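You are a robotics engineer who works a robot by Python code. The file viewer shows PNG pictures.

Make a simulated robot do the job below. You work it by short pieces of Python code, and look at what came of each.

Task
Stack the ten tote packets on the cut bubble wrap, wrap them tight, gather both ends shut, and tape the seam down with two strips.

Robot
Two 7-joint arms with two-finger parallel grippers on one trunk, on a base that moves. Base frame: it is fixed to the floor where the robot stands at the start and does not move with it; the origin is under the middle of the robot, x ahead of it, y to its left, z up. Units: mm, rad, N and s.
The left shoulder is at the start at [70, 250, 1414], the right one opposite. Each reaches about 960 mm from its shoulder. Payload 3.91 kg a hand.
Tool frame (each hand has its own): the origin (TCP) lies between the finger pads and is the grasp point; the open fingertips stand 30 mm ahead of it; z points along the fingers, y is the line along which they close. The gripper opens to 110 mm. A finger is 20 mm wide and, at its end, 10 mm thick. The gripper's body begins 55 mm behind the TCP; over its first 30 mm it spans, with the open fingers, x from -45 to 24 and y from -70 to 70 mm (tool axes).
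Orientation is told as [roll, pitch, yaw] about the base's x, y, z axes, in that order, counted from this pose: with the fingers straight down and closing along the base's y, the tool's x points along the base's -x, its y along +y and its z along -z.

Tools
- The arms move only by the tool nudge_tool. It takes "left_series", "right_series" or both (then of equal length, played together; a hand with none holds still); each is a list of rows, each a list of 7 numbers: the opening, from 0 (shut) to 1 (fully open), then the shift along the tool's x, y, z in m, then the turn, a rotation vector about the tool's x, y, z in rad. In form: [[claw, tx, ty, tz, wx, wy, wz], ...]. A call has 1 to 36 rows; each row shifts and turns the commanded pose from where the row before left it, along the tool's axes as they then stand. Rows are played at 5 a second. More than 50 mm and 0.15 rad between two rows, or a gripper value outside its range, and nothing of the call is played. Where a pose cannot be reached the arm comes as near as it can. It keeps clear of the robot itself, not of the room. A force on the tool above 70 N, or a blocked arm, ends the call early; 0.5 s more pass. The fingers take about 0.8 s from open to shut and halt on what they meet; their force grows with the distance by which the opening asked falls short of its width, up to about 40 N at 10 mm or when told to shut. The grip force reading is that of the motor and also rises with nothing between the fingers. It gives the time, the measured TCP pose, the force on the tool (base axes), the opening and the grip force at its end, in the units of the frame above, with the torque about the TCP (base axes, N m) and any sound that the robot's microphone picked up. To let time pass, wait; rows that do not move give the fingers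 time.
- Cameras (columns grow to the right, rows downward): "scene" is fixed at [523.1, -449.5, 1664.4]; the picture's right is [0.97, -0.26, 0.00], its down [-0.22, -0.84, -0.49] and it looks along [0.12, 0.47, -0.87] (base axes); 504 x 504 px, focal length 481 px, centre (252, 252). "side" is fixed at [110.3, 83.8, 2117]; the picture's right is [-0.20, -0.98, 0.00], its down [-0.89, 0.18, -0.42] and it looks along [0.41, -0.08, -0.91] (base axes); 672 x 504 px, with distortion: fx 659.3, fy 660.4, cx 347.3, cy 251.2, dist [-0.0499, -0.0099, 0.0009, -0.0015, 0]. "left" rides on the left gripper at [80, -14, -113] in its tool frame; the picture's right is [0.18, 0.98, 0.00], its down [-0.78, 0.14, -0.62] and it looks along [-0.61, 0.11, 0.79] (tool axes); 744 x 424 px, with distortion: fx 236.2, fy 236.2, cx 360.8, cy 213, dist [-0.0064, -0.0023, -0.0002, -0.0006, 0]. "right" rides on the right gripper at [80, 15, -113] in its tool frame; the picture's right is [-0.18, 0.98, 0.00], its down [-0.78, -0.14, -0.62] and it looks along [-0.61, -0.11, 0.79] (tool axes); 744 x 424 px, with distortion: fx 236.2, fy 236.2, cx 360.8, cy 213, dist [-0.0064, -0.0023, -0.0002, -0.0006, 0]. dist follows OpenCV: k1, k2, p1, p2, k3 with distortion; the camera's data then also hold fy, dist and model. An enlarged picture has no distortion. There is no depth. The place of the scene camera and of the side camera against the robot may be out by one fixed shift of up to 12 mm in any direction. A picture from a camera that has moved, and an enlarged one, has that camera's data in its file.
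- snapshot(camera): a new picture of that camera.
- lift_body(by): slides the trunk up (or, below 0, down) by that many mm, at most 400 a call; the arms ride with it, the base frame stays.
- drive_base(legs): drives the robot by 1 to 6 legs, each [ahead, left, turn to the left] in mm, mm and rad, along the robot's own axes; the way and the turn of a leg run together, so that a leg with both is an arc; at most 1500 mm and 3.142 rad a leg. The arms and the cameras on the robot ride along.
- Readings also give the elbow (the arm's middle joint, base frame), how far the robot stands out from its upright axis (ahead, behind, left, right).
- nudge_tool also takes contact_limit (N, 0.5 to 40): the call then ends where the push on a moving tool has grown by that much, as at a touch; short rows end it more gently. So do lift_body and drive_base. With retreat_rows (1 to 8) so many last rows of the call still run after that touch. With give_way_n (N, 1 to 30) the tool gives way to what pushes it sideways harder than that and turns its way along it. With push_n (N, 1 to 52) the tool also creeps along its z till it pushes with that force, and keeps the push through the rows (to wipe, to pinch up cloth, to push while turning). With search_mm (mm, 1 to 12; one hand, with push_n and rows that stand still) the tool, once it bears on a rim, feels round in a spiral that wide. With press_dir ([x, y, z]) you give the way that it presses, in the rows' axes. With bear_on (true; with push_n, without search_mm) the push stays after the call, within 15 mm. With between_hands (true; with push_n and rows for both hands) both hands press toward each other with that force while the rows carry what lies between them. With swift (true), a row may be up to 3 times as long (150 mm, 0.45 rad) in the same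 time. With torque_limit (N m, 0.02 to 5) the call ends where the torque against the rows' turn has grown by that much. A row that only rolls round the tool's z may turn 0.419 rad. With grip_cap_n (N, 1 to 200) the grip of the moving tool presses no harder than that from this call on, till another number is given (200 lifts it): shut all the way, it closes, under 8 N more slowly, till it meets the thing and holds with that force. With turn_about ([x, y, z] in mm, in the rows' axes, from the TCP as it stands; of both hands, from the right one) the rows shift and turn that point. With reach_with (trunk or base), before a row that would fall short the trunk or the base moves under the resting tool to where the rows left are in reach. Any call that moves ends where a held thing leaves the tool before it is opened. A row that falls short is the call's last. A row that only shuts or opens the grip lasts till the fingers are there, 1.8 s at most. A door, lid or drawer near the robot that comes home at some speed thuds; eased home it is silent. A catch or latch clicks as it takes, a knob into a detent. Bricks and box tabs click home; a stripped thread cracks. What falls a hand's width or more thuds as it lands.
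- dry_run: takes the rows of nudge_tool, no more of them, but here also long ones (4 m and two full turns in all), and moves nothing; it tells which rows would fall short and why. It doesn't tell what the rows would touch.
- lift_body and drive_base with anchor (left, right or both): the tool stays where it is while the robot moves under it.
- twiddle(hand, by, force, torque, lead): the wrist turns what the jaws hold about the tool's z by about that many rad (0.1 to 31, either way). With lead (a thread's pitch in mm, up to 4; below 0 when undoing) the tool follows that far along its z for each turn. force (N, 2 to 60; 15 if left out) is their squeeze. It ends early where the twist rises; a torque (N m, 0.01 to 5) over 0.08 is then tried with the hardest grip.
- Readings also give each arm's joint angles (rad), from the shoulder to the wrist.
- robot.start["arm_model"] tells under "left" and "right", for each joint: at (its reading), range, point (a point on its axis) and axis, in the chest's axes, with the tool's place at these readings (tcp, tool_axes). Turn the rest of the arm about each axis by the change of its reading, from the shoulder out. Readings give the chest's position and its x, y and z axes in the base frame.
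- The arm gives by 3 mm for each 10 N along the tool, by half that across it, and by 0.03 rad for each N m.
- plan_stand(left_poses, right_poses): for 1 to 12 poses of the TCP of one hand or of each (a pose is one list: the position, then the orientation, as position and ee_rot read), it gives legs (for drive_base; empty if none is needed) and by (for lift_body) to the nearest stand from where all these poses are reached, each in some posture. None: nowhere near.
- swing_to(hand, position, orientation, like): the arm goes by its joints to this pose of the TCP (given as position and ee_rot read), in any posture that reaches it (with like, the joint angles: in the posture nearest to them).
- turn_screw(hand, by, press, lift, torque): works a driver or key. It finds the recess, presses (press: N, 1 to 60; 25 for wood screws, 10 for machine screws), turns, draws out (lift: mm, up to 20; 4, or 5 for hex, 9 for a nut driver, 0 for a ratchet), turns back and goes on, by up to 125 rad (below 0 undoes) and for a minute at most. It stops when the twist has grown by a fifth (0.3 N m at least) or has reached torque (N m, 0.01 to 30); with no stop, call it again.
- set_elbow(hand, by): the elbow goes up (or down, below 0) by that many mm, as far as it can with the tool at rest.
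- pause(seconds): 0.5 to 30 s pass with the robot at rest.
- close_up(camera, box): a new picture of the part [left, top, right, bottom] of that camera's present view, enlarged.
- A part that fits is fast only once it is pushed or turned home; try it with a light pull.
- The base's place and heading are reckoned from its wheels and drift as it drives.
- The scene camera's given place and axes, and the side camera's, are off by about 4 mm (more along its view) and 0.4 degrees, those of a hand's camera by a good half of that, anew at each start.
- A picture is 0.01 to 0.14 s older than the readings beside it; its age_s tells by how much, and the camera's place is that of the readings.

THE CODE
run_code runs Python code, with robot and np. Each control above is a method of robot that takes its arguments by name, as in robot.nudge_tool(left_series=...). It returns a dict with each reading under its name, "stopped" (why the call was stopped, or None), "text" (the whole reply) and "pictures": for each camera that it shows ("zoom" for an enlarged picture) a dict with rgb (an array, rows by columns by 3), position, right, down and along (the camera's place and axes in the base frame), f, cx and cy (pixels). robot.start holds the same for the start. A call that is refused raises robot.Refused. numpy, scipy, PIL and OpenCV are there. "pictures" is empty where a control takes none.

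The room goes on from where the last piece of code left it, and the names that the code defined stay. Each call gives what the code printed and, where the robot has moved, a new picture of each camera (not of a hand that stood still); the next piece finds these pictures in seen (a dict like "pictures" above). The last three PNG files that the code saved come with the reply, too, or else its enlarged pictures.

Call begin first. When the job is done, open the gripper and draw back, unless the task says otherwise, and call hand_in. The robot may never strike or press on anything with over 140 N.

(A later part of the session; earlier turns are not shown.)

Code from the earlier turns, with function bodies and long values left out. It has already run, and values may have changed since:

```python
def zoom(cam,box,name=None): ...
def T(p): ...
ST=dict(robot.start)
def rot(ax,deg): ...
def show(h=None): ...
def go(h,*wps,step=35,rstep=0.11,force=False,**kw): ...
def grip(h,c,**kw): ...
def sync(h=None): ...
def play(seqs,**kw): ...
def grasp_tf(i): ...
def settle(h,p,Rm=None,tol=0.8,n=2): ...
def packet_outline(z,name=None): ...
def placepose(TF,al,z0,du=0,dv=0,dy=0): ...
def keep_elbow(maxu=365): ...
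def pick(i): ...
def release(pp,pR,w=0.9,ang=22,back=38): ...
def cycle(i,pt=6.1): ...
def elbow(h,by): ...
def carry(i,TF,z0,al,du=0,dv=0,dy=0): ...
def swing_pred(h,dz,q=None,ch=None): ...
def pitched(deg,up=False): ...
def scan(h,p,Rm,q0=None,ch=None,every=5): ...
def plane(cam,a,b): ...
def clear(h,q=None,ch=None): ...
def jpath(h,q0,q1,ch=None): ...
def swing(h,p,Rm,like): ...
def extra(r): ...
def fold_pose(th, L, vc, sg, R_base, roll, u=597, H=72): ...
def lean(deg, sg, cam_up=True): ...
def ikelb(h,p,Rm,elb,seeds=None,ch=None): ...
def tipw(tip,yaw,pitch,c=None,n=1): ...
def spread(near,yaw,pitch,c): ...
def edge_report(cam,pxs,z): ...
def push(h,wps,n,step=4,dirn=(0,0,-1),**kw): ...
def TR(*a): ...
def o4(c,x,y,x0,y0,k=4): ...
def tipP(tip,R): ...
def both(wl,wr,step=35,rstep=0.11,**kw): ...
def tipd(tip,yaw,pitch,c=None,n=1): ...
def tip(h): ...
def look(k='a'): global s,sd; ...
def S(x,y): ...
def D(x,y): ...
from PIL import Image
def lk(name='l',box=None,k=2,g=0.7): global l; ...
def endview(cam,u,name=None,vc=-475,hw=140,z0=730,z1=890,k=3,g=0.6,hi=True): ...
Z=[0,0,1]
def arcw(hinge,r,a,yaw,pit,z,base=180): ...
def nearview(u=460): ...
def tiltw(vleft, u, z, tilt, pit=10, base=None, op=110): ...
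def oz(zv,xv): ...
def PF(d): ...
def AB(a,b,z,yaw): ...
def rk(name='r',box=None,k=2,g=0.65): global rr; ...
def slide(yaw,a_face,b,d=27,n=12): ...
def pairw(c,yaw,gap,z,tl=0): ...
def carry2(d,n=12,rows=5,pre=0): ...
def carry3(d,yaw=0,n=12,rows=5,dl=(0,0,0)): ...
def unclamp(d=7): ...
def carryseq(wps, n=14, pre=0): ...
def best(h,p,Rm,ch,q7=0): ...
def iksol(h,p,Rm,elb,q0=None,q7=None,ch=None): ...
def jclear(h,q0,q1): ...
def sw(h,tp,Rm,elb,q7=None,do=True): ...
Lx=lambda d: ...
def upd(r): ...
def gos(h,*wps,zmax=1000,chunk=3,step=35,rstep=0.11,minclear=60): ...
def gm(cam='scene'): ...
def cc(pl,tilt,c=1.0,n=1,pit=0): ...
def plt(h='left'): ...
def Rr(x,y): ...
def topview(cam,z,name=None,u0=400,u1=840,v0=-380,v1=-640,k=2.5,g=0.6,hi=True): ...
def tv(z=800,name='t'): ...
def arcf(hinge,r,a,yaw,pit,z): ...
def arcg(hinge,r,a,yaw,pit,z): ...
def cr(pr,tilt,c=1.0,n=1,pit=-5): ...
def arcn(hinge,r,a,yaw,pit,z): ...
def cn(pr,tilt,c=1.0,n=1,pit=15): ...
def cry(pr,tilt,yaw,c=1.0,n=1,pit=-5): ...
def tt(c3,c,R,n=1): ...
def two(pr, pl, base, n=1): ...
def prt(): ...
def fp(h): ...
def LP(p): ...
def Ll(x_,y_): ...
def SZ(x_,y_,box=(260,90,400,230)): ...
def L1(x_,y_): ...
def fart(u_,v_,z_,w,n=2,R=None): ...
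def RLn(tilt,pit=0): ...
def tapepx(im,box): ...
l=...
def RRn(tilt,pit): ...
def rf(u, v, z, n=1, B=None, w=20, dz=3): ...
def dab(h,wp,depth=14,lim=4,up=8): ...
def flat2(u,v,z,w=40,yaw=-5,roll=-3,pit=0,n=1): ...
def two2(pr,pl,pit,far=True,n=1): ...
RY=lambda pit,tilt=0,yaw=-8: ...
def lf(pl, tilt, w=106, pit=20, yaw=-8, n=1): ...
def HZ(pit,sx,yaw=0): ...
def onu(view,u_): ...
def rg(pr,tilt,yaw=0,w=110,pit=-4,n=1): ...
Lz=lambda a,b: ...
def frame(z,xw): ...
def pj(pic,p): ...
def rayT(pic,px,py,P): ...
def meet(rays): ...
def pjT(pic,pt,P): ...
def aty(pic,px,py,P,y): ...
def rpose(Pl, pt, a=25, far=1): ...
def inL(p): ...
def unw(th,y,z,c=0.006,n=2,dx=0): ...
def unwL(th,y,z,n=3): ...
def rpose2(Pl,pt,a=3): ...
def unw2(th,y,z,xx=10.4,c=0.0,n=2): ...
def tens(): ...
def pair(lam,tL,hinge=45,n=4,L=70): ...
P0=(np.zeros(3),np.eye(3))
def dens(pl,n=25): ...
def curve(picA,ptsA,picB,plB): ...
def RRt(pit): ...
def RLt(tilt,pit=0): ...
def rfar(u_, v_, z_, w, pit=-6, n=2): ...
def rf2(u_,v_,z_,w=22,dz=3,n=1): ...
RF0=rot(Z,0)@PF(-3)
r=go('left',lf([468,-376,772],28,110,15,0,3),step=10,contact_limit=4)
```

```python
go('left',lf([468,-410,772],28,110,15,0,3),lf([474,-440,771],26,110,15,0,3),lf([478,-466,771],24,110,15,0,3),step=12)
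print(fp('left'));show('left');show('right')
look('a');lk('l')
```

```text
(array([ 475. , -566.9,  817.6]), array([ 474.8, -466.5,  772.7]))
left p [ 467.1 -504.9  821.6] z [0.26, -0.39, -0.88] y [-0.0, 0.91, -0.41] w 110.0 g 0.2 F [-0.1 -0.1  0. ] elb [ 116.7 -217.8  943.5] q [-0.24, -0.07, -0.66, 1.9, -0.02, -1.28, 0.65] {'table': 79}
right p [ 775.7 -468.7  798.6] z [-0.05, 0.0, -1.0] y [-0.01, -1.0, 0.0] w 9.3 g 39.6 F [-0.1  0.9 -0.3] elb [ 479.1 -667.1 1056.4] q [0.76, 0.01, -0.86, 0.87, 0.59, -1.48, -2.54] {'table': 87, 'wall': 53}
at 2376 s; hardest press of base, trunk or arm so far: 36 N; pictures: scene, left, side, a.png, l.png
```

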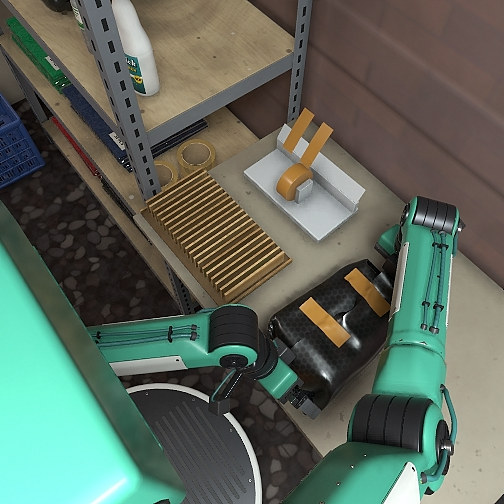

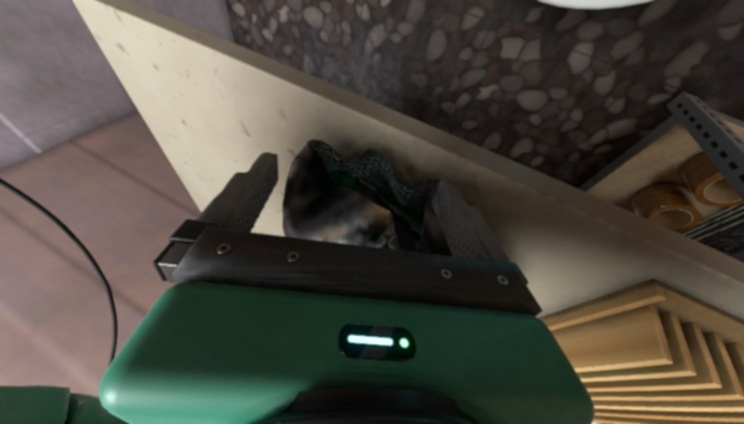

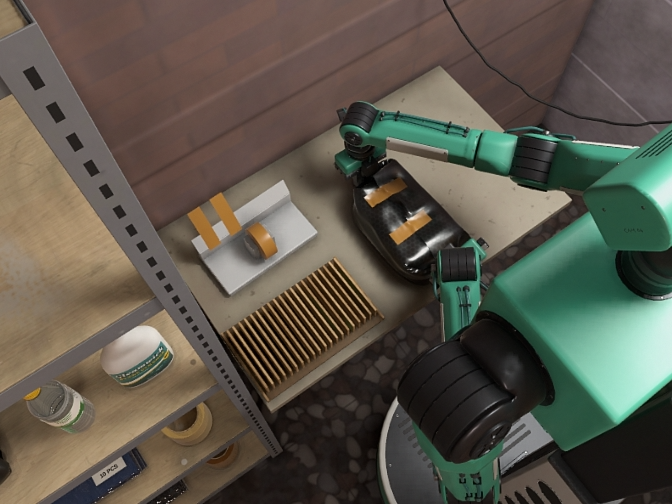

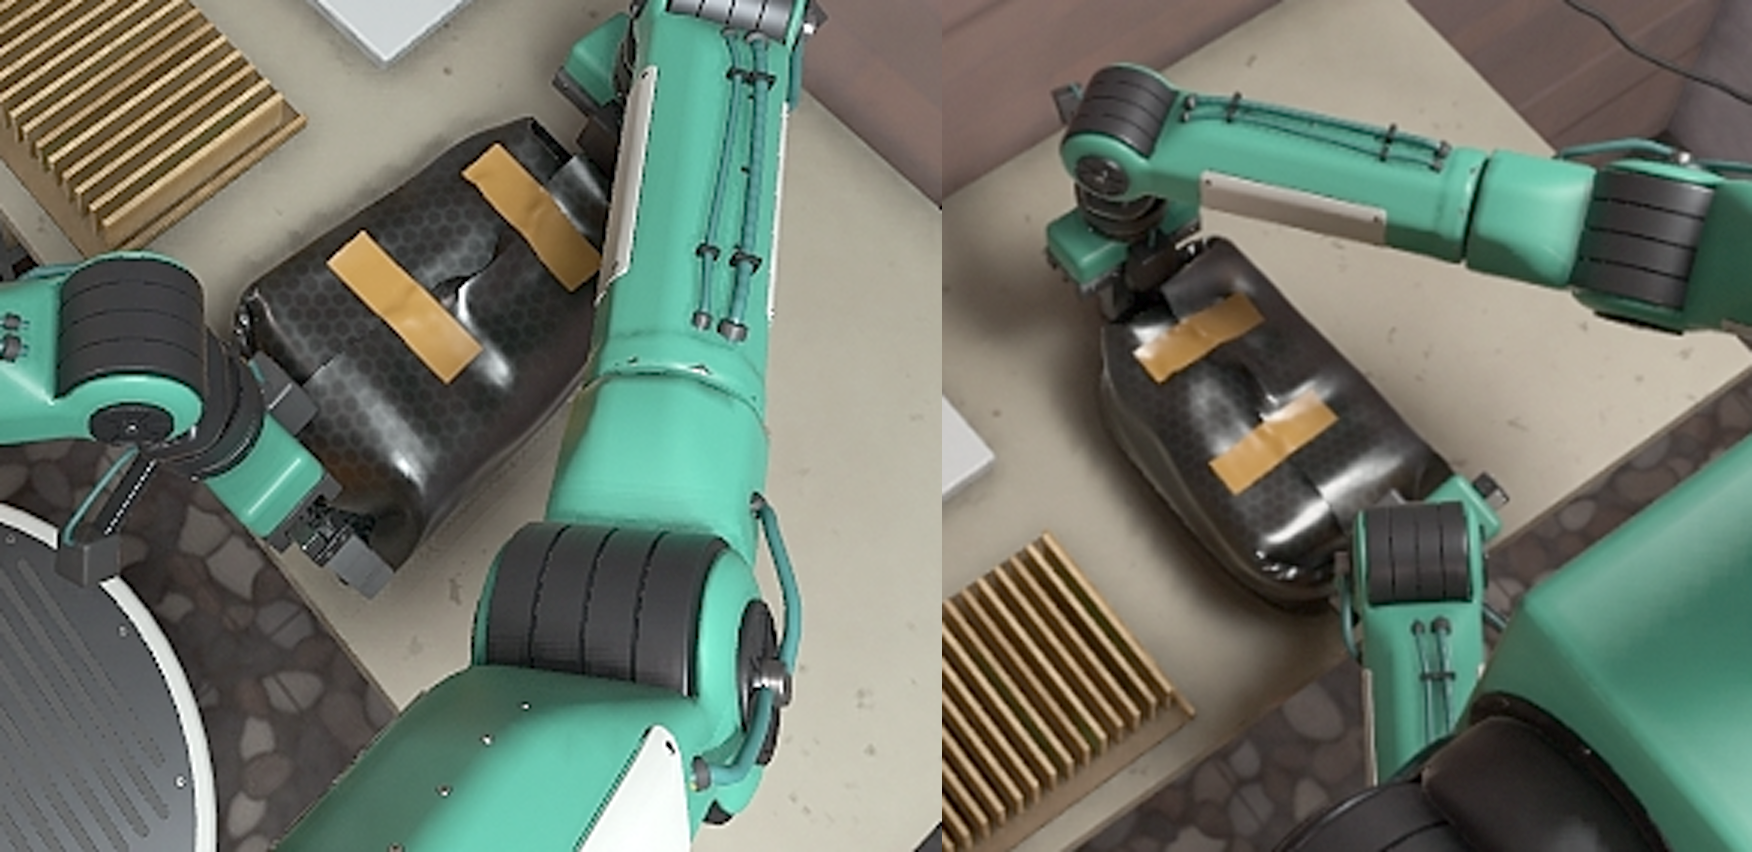

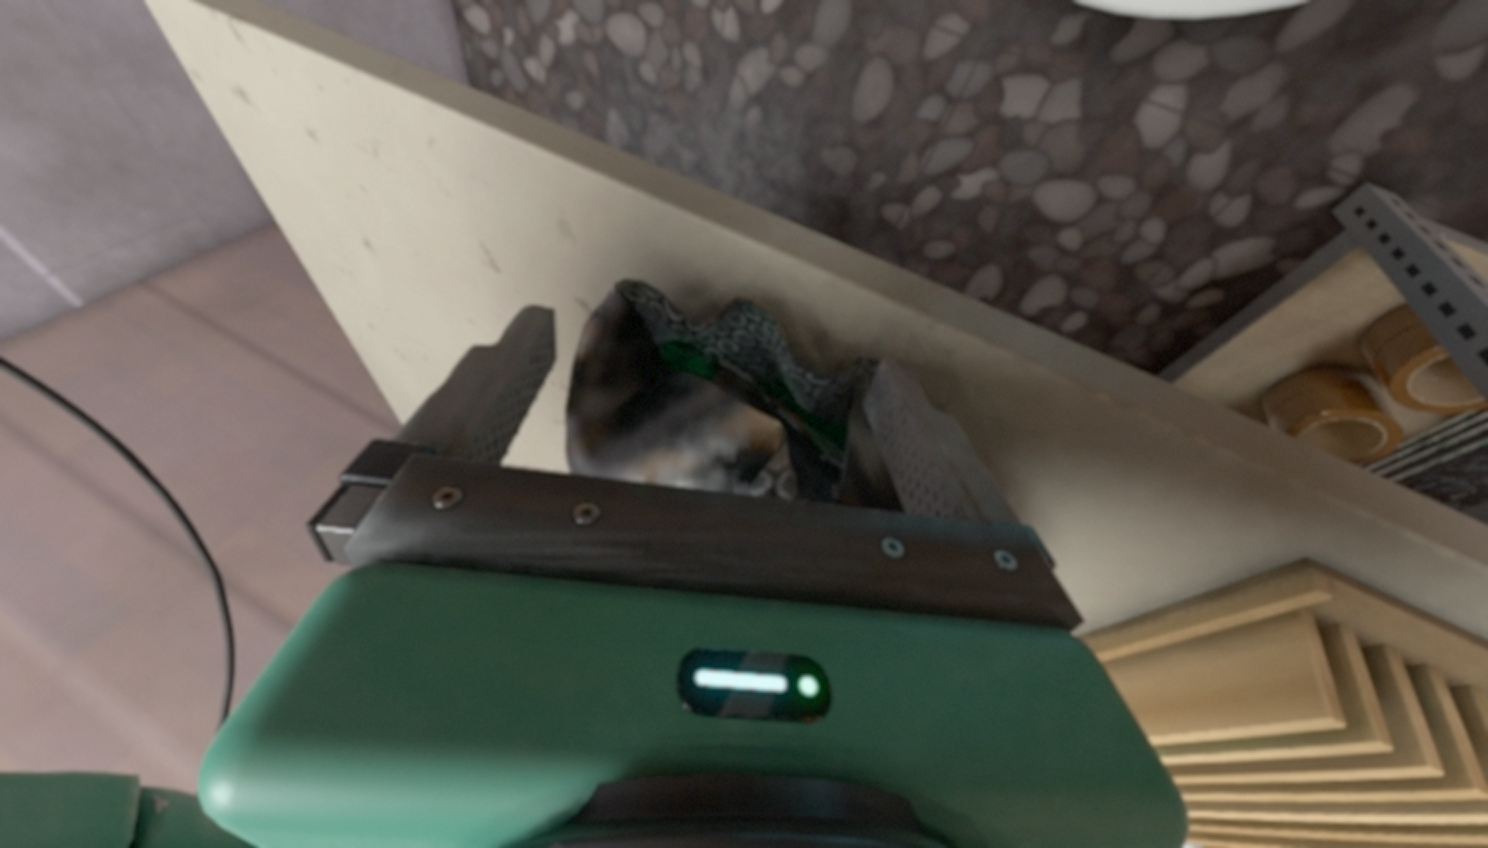

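```python
R80=rot(Z,0)@pitched(6)
go('left',lf([480,-466,768],0,110,12,0,4),step=12)
go('left',two2([482,-548,768],[483,-466,768],10,False,3),two2([487,-520,768],[487,-467,768],8,False,3),two2([491,-498,768],[491,-470,768],6,False,3),tt([494,-482,768],0,R80,4),step=12)
grip('left',0.0);show('left');show('right')
look('a');lk('l')
```

```text
left p [ 490.7 -482.   798.6] z [0.1, -0.0, -0.99] y [0.0, 1.0, -0.0] w 8.9 g 5.8 F [-1.  -0.2  1.1] elb [ 196.1 -234.3  935.8] q [-0.04, -0.12, -0.74, 1.71, -0.18, -1.68, 0.71] {'table': 89}
right p [ 775.9 -469.8  797.8] z [-0.05, 0.0, -1.0] y [-0.0, -1.0, 0.0] w 9.3 g 40.4 F [-0.   0.7 -0.4] elb [ 480.1 -670.9 1052.5] q [0.76, 0.01, -0.86, 0.87, 0.59, -1.48, -2.53] {'table': 89, 'wall': 53}
at 2385 s; hardest press of base, trunk or arm so far: 36 N; pictures: scene, left, side, a.png, l.png
```

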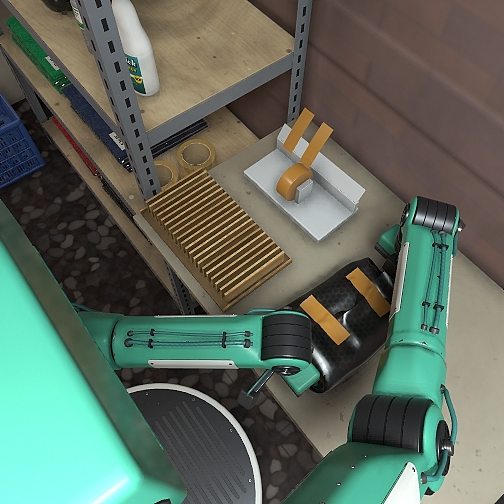

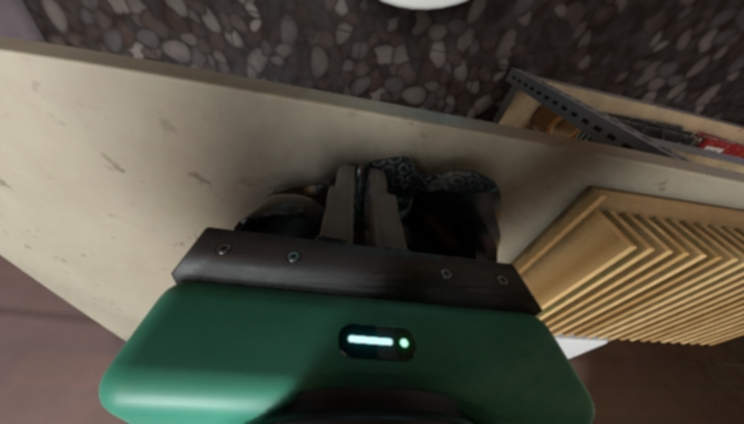

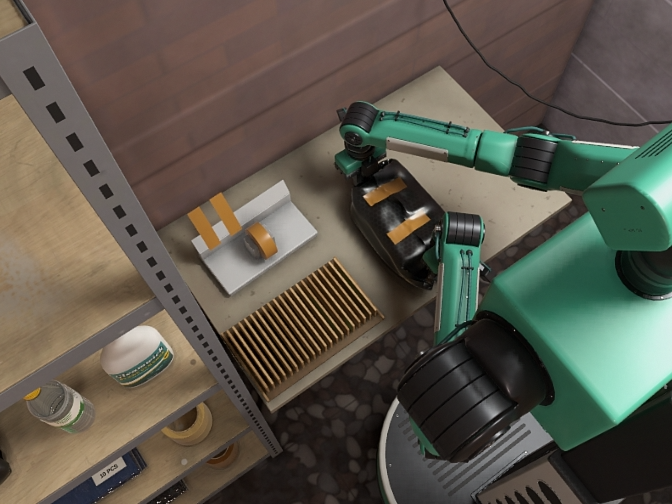

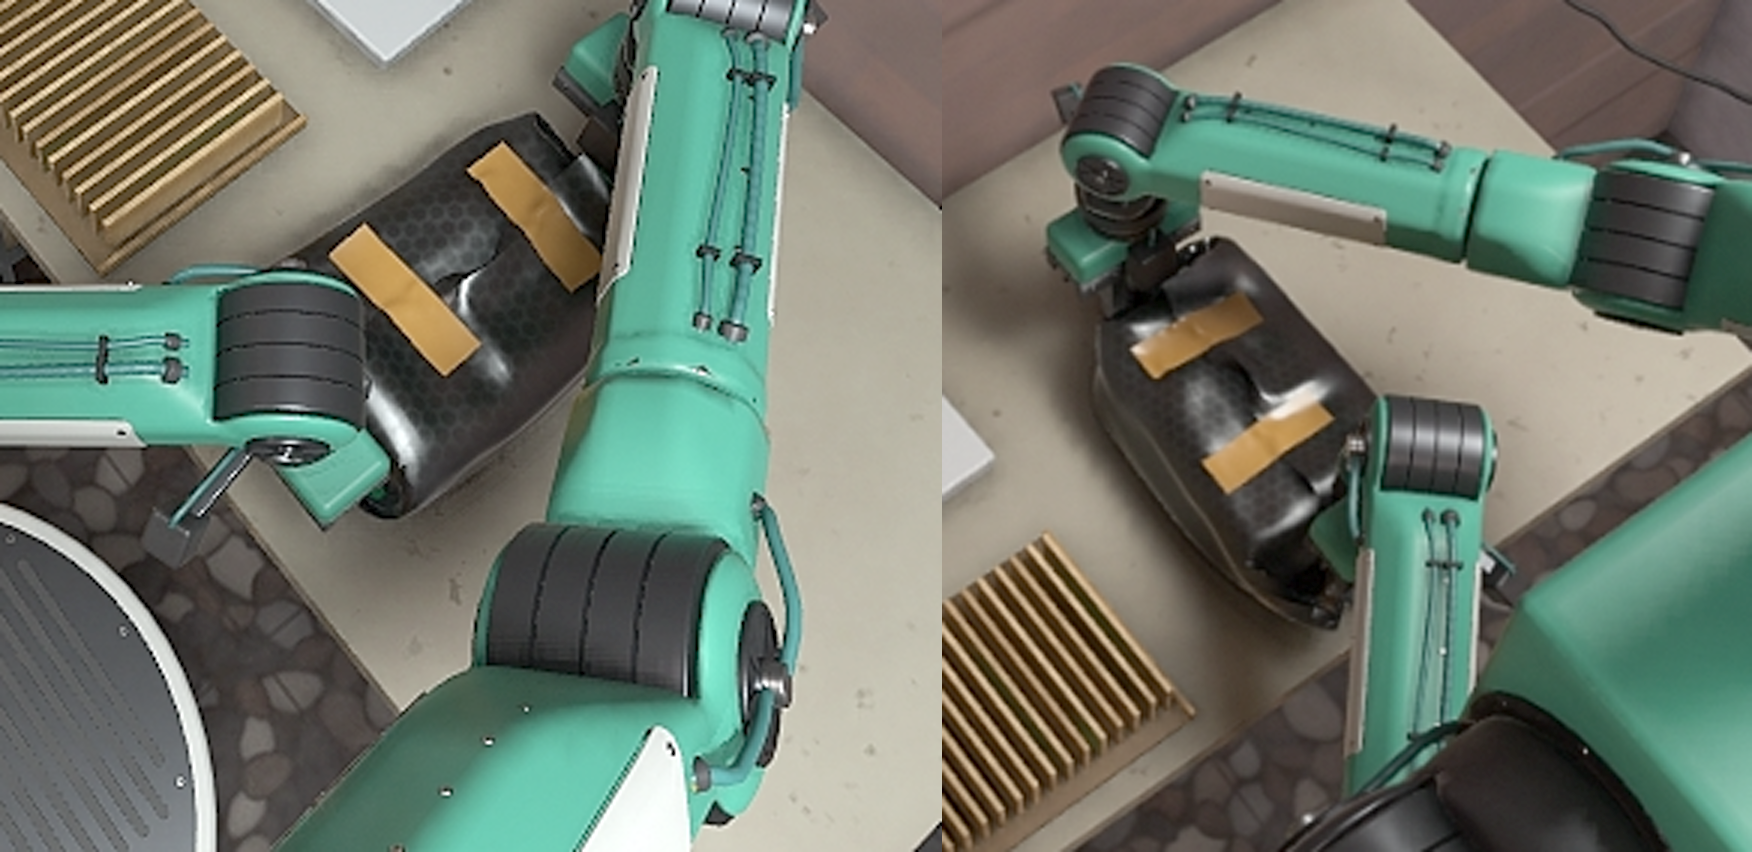

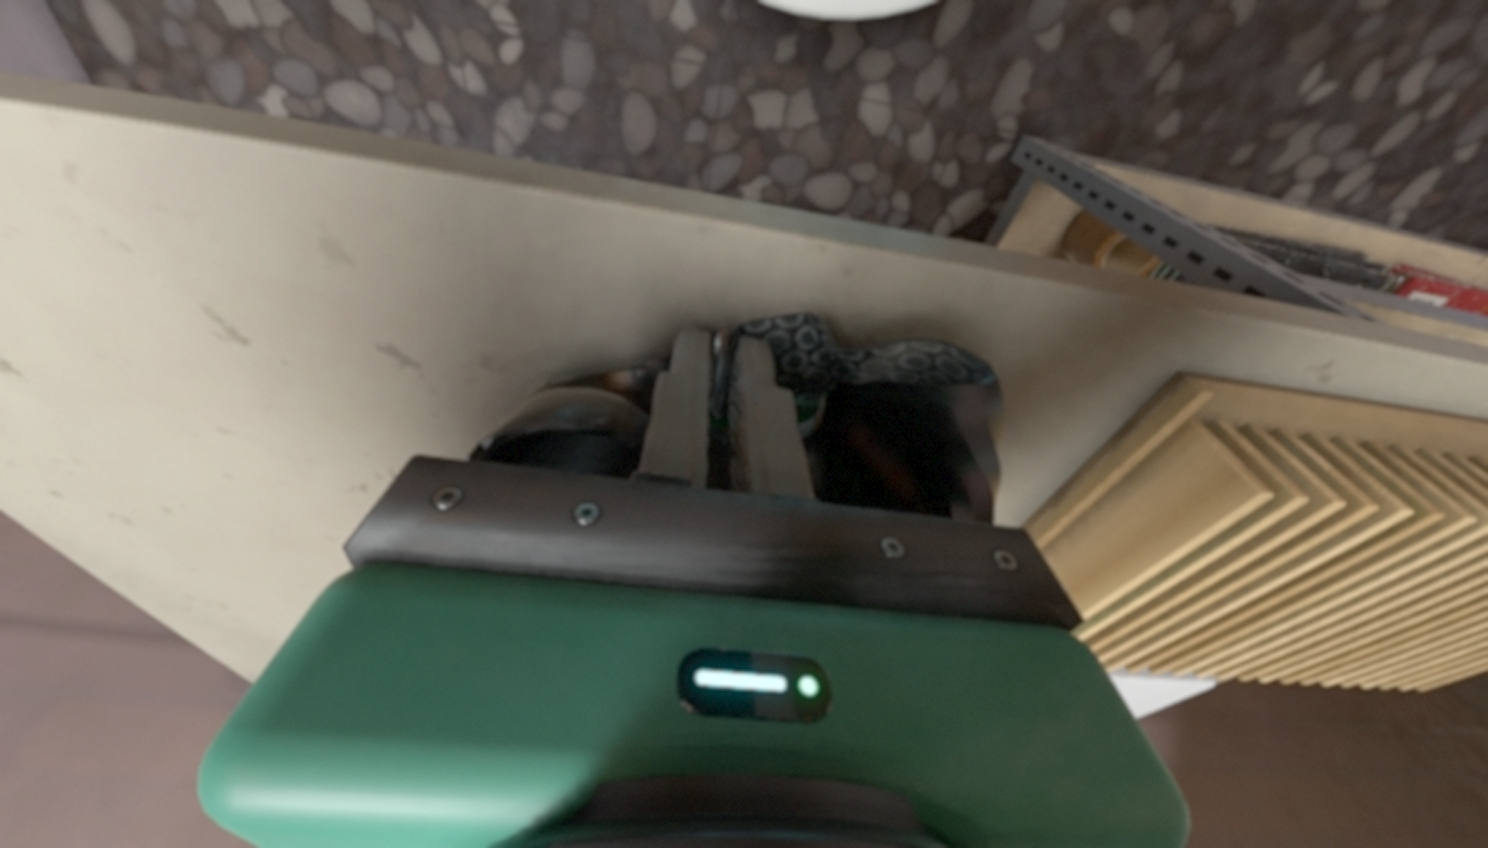

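```python
show('left')
go('left',tt([492,-482,768],0.16,R80,3),tt([478,-482,768],0.3,R80,3),tt([455,-482,770],0.4,R80,3),tt([440,-482,800],0.5,R80,2),step=15)
gos('left',tt([440,-470,850],1.0,pitched(30),3),zmax=960)
lk('l');lA=l
show('left')
look('a')
gos('left',tt([445,-440,815],1.0,rot(Z,-10)@pitched(40),3),zmax=960)
lk('l2');lB=l
```

```text
left p [ 490.7 -482.   798.6] z [0.1, -0.0, -0.99] y [0.0, 1.0, -0.0] w 8.9 g 5.8 F [-1.  -0.2  1.1] elb [ 196.1 -234.3  935.8] q [-0.04, -0.12, -0.74, 1.71, -0.18, -1.68, 0.71] {'table': 89}
left p [ 426.  -472.   876.8] z [0.5, 0.0, -0.87] y [-0.0, 1.0, -0.0] w 109.5 g 0.0 F [ 1.5 -0.3  0.1] elb [ 128.1 -176.4  941. ] q [-0.19, 0.04, -1.02, 2.05, -0.57, -1.59, 0.9] {}
at 2397 s; hardest press of base, trunk or arm so far: 36 N; pictures: scene, left, side, l.png, a.png, l2.png
```

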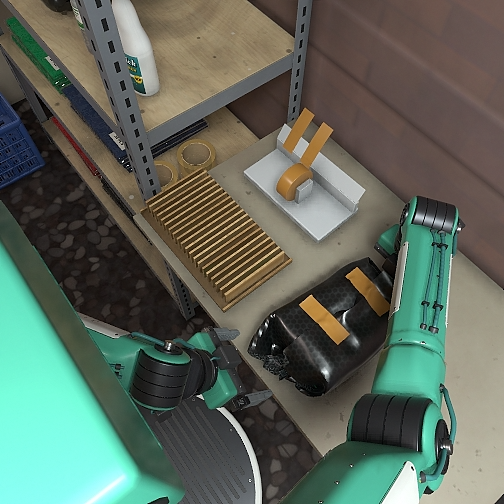

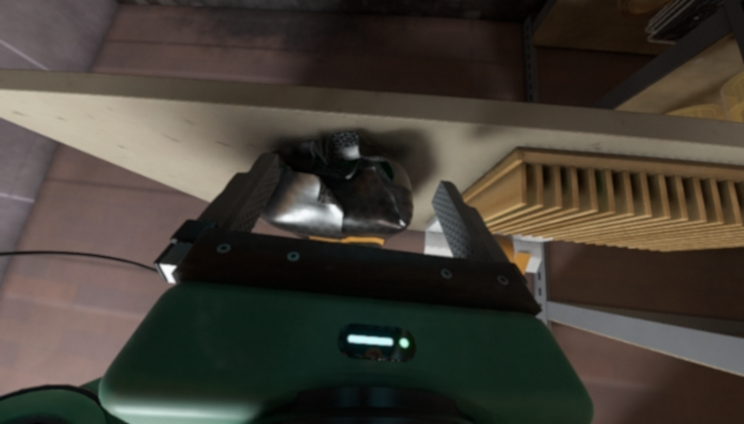

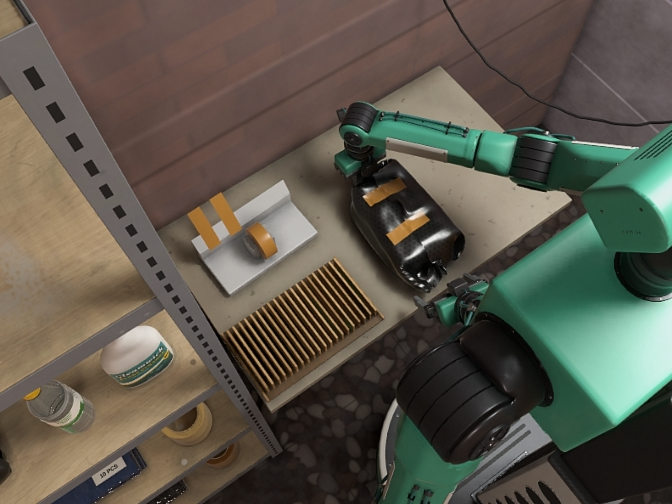

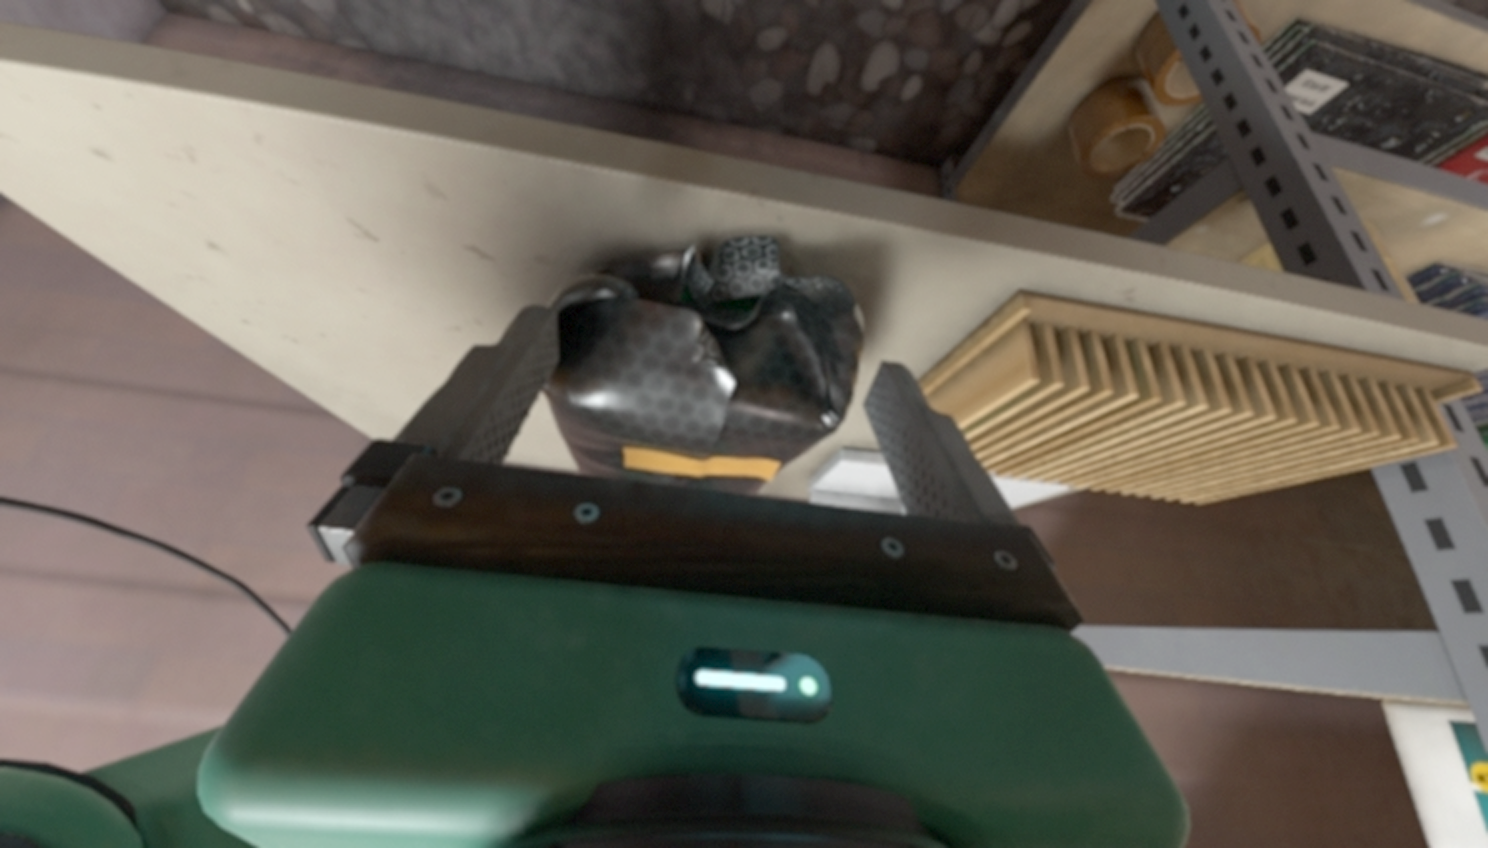

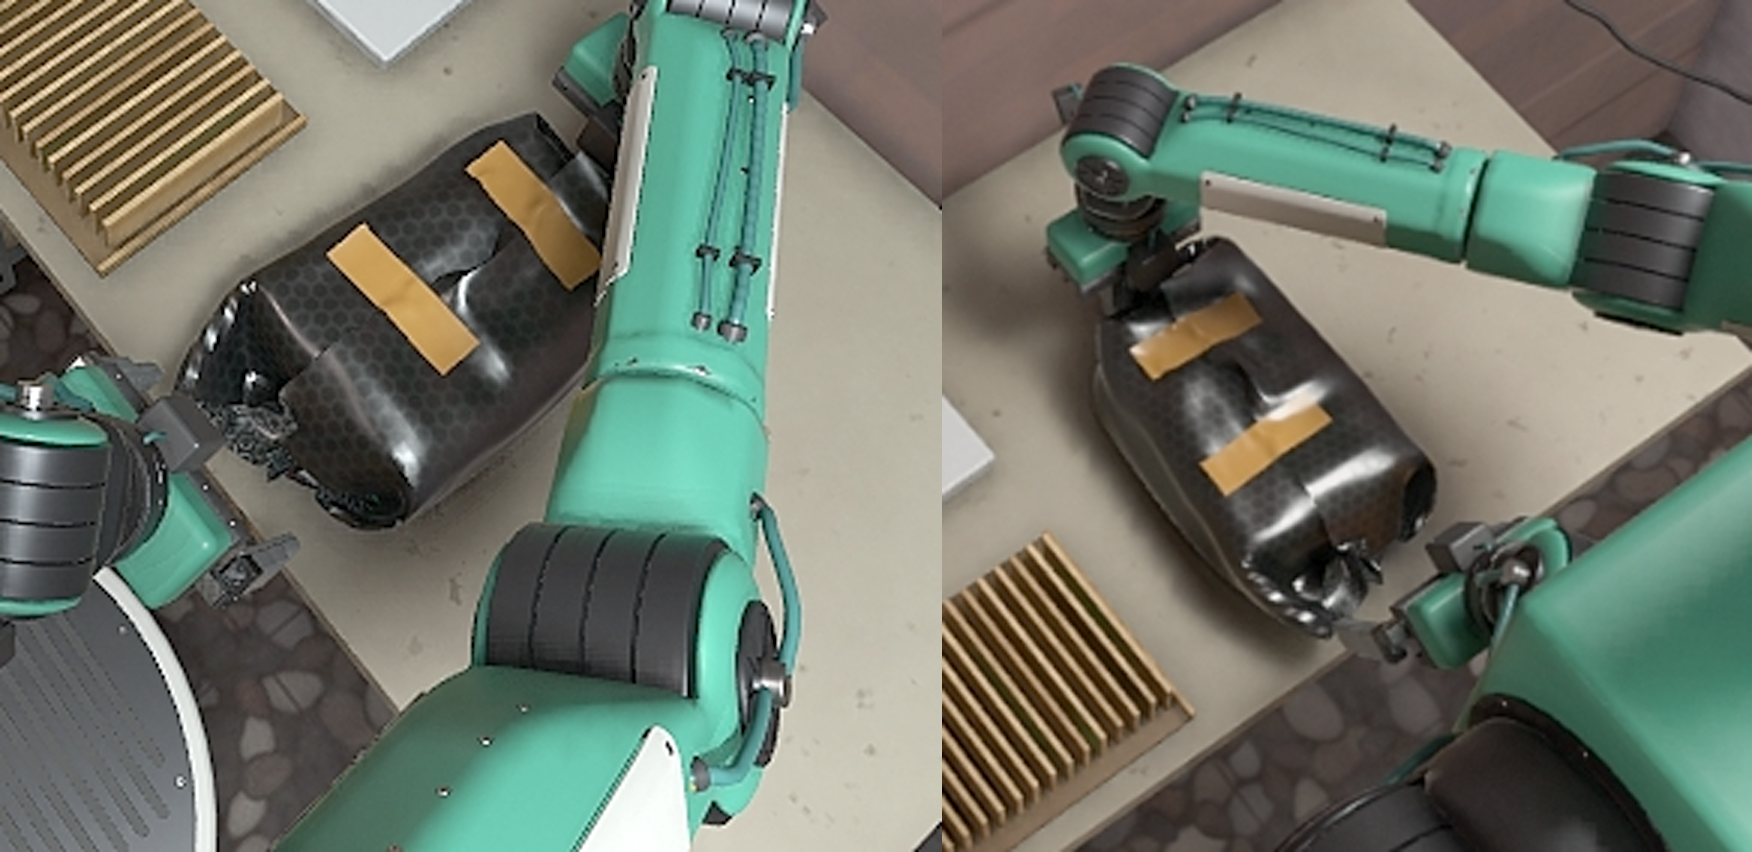

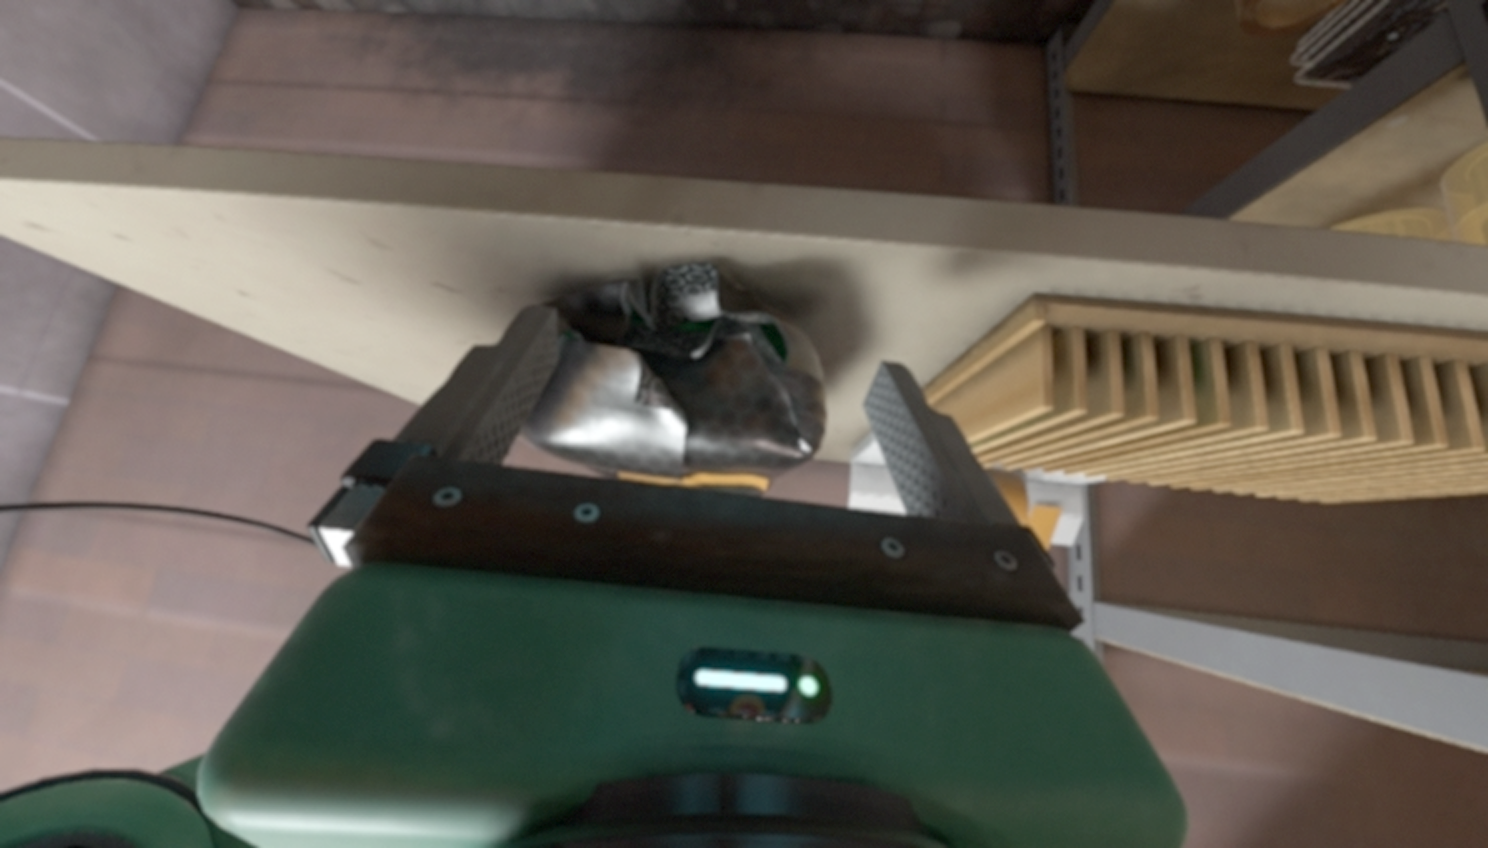

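```python
def zg(cam,box,name,g=0.55):
    z=zoom(cam,box);Image.fromarray((255*(z['rgb']/255.)**g).astype(np.uint8)).save(name);return z
zA=zg('left',[255,115,435,245],'z1.png')
gos('left',tt([440,-490,800],1.0,rot(Z,5)@pitched(45),3),zmax=960)
zB=zg('left',[265,105,465,245],'z2.png')
show('left')
zC=zg('scene',[240,300,340,400],'z3.png',0.6)
```

```text
left p [ 421.  -489.5  823.3] z [0.7, 0.07, -0.71] y [-0.09, 1.0, 0.0] w 109.5 g 0.0 F [ 0.5  0.3 -0.5] elb [ 107.4 -178.   944. ] q [-0.24, 0.04, -1.09, 1.82, -0.92, -1.35, 1.2] {'table': 114}
at 2398 s; hardest press of base, trunk or arm so far: 36 N; pictures: scene, left, side, z1.png, z2.png, z3.png
```

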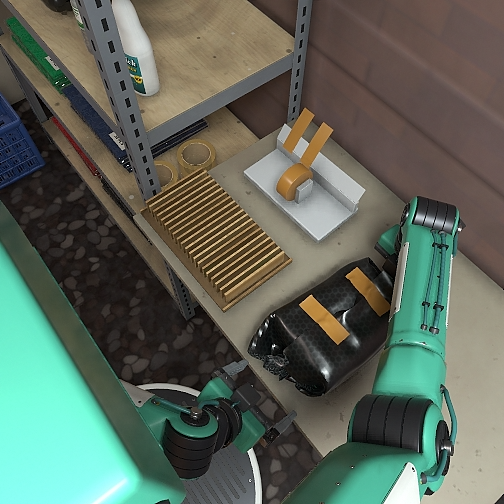

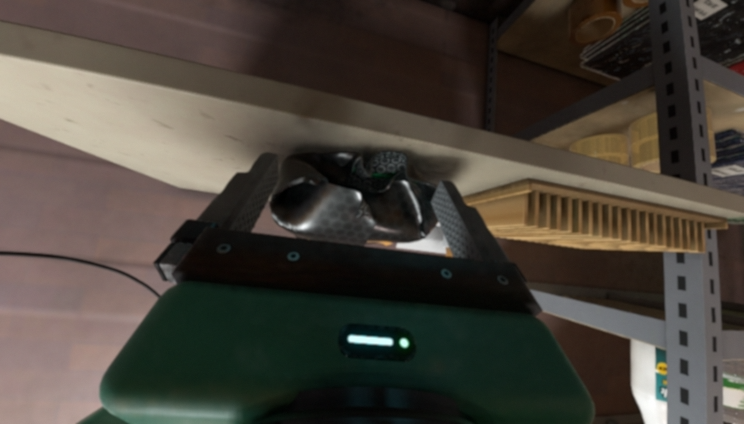

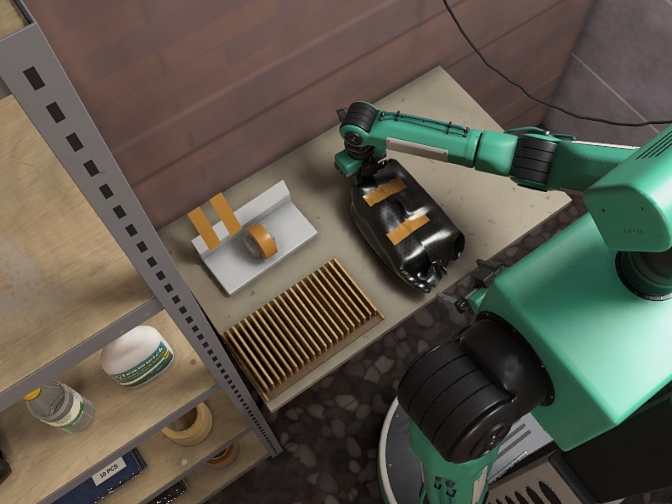

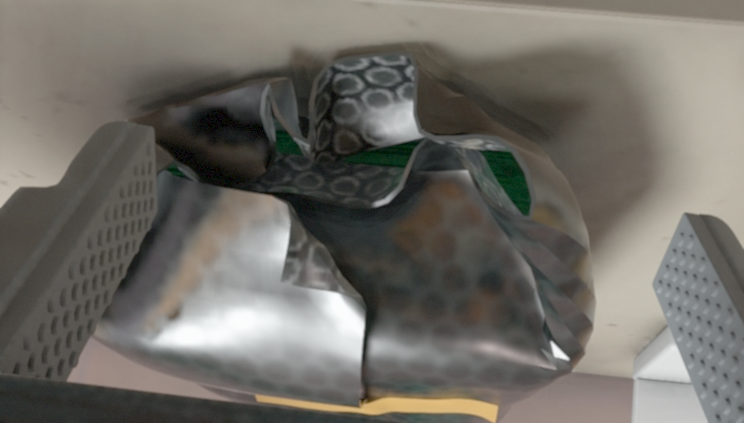

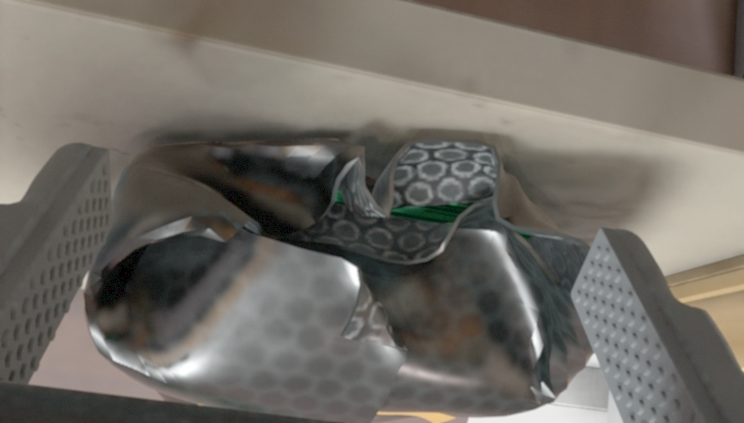

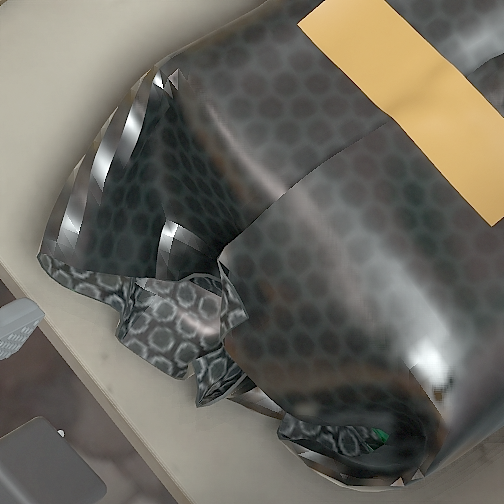

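```python
M=lambda *a: meet([rayT(p,x_,y_,P0) for p,x_,y_ in a])
print('bottom edge',M((zA,414,57),(zB,492,148)),M((zA,335,60),(zB,412,144)))
print('top panel corner',M((zA,280,196),(zB,345,258)))
print('inner panel corner',M((zA,468,171),(zB,497,230)))
print('top fold L',M((zA,560,352),(zB,540,393)),M((zA,560,352),(zC,160,78)))
print('L ear tip',M((zA,500,145),(zC,40,258)),M((zB,590,245),(zC,40,258)))
print('R ear tip',M((zA,265,85),(zB,358,158)),M((zB,358,158),(zC,197,404)))
print('seam at fold',M((zA,366,330),(zC,275,197)))
# probe with closed fingers upright, middle of the face
gos('left',tt([445,-478,790],0,pitched(6),3),zmax=960)
go('left',tt([480,-478,778],0,pitched(2),3))
r=go('left',tt([530,-478,778],0,pitched(2),3),step=4,contact_limit=3)
print(tip('left'),np.round(T(ST['left_force']),1),np.round(T(ST['right_force']),1),bool(r['stopped']))
look('a')
```

```text
bottom edge (array([ 465. , -447.9,  767.6]), [0.0, 0.0]) (array([ 470.3, -469.2,  768.1]), [0.8, 0.8])
top panel corner (array([ 485.4, -481.6,  800.6]), [0.1, 0.1])
inner panel corner (array([ 497.6, -431.6,  781.4]), [1.1, 1.1])
top fold L (array([ 522.4, -398.6,  828.4]), [0.8, 0.8]) (array([ 530.3, -393.5,  827. ]), [3.9, 3.9])
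L ear tip (array([ 458. , -415.8,  795.4]), [8.7, 8.7]) (array([ 462.7, -410.8,  790.5]), [5.6, 5.6])
R ear tip (array([ 466.6, -484.9,  777.8]), [0.4, 0.4]) (array([ 473.7, -482.1,  774.8]), [1.5, 1.5])
seam at fold (array([ 531.9, -455. ,  827. ]), [4.6, 4.6])
MSG ["stopped in row 13 (left hand): the force on the tool changed by as much as was asked; the commanded pose now lies on the row's line, as far along as the tool got"]
[ 525.3 -478.1  778.6] [-1.8  0.3 -0.6] [ 2.1 -0.6 -1.3] True
at 2405 s; hardest press of base, trunk or arm so far: 36 N; pictures: scene, left, side, a.png
```

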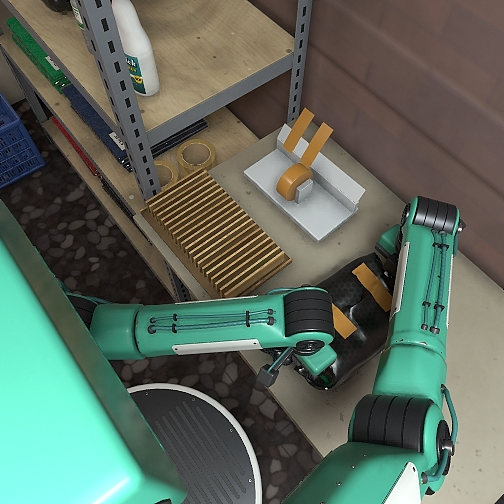

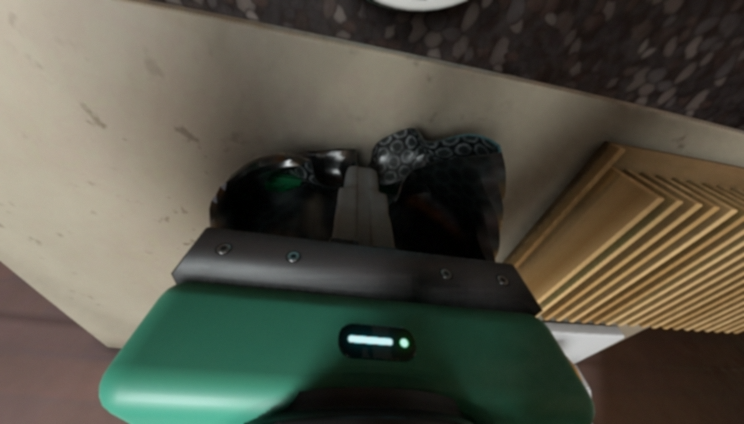

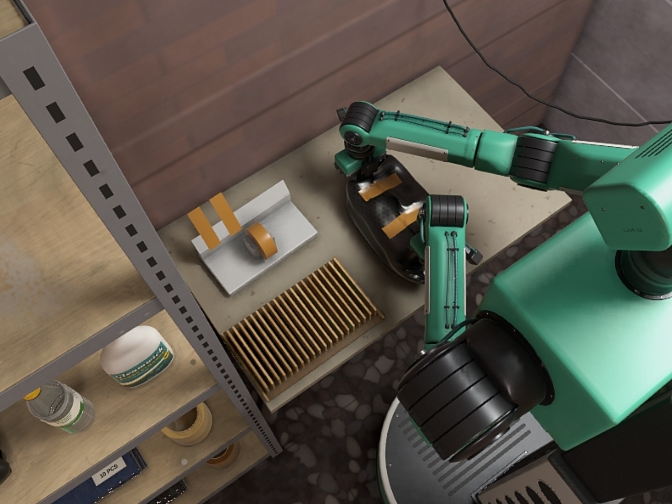

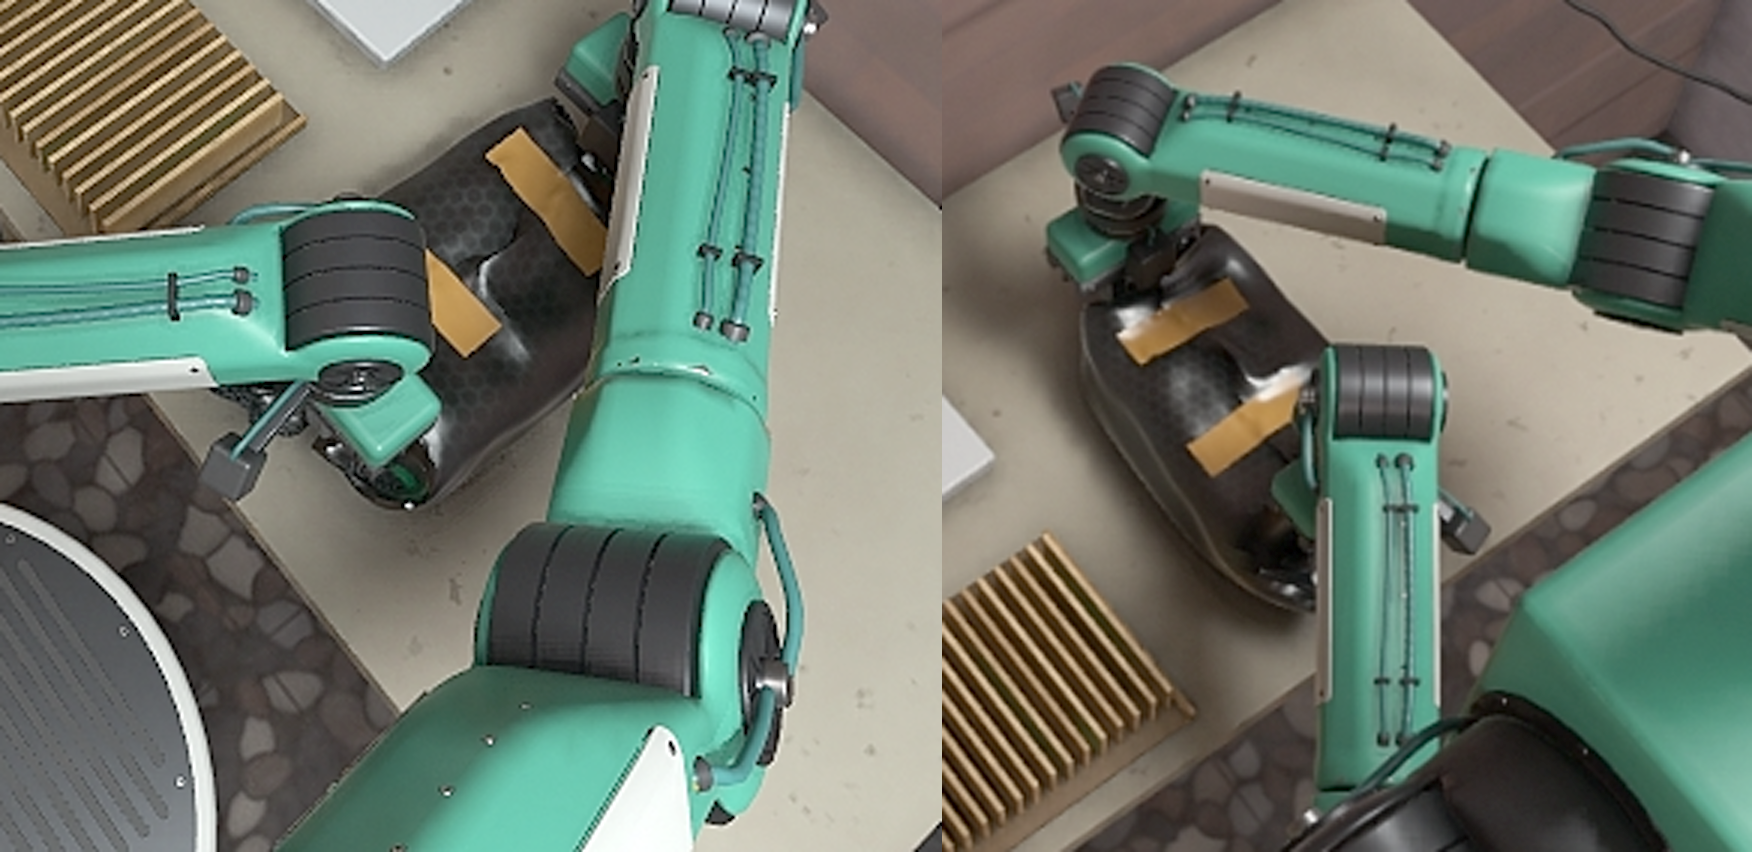

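```python
go('left',tt([470,-478,778],0,pitched(2),3),tt([445,-478,790],0,pitched(4),2))
go('right',tt([750,-470,768],0,RF0,8),step=5)
print(np.round(T(ST['right_force']),1))
go('right',tt([752,-470,768],0.16,RF0,3),tt([770,-470,768],0.3,RF0,3),tt([792,-470,770],0.5,RF0,3),step=15)
gos('left',tt([440,-470,850],0.1,pitched(4),2),tt([445,-468,860],0.1,LP(6),2),zmax=960)
show('left');show('right')
look('a');lk('l');tv(835)
```

```text
[ 0.5 -0.1  0. ]
left p [ 443.5 -468.   890.9] z [0.1, -0.0, -0.99] y [0.99, -0.0, 0.1] w 10.9 g 0.1 F [ 0.3 -0.5 -0.2] elb [ 304.5 -139.2  955.9] q [0.26, 0.14, -1.13, 2.01, 0.21, -1.94, -0.36] {}
right p [ 794.1 -471.3  799.4] z [-0.05, -0.0, -1.0] y [-0.0, -1.0, 0.0] w 54.8 g 0.1 F [-0.7 -0.3  0.3] elb [ 490.5 -658.7 1067.7] q [0.8, -0.01, -0.85, 0.78, 0.6, -1.45, -2.57] {'table': 91, 'wall': 36}
at 2417 s; hardest press of base, trunk or arm so far: 36 N; pictures: scene, right, left, side, a.png, l.png, t.png
```

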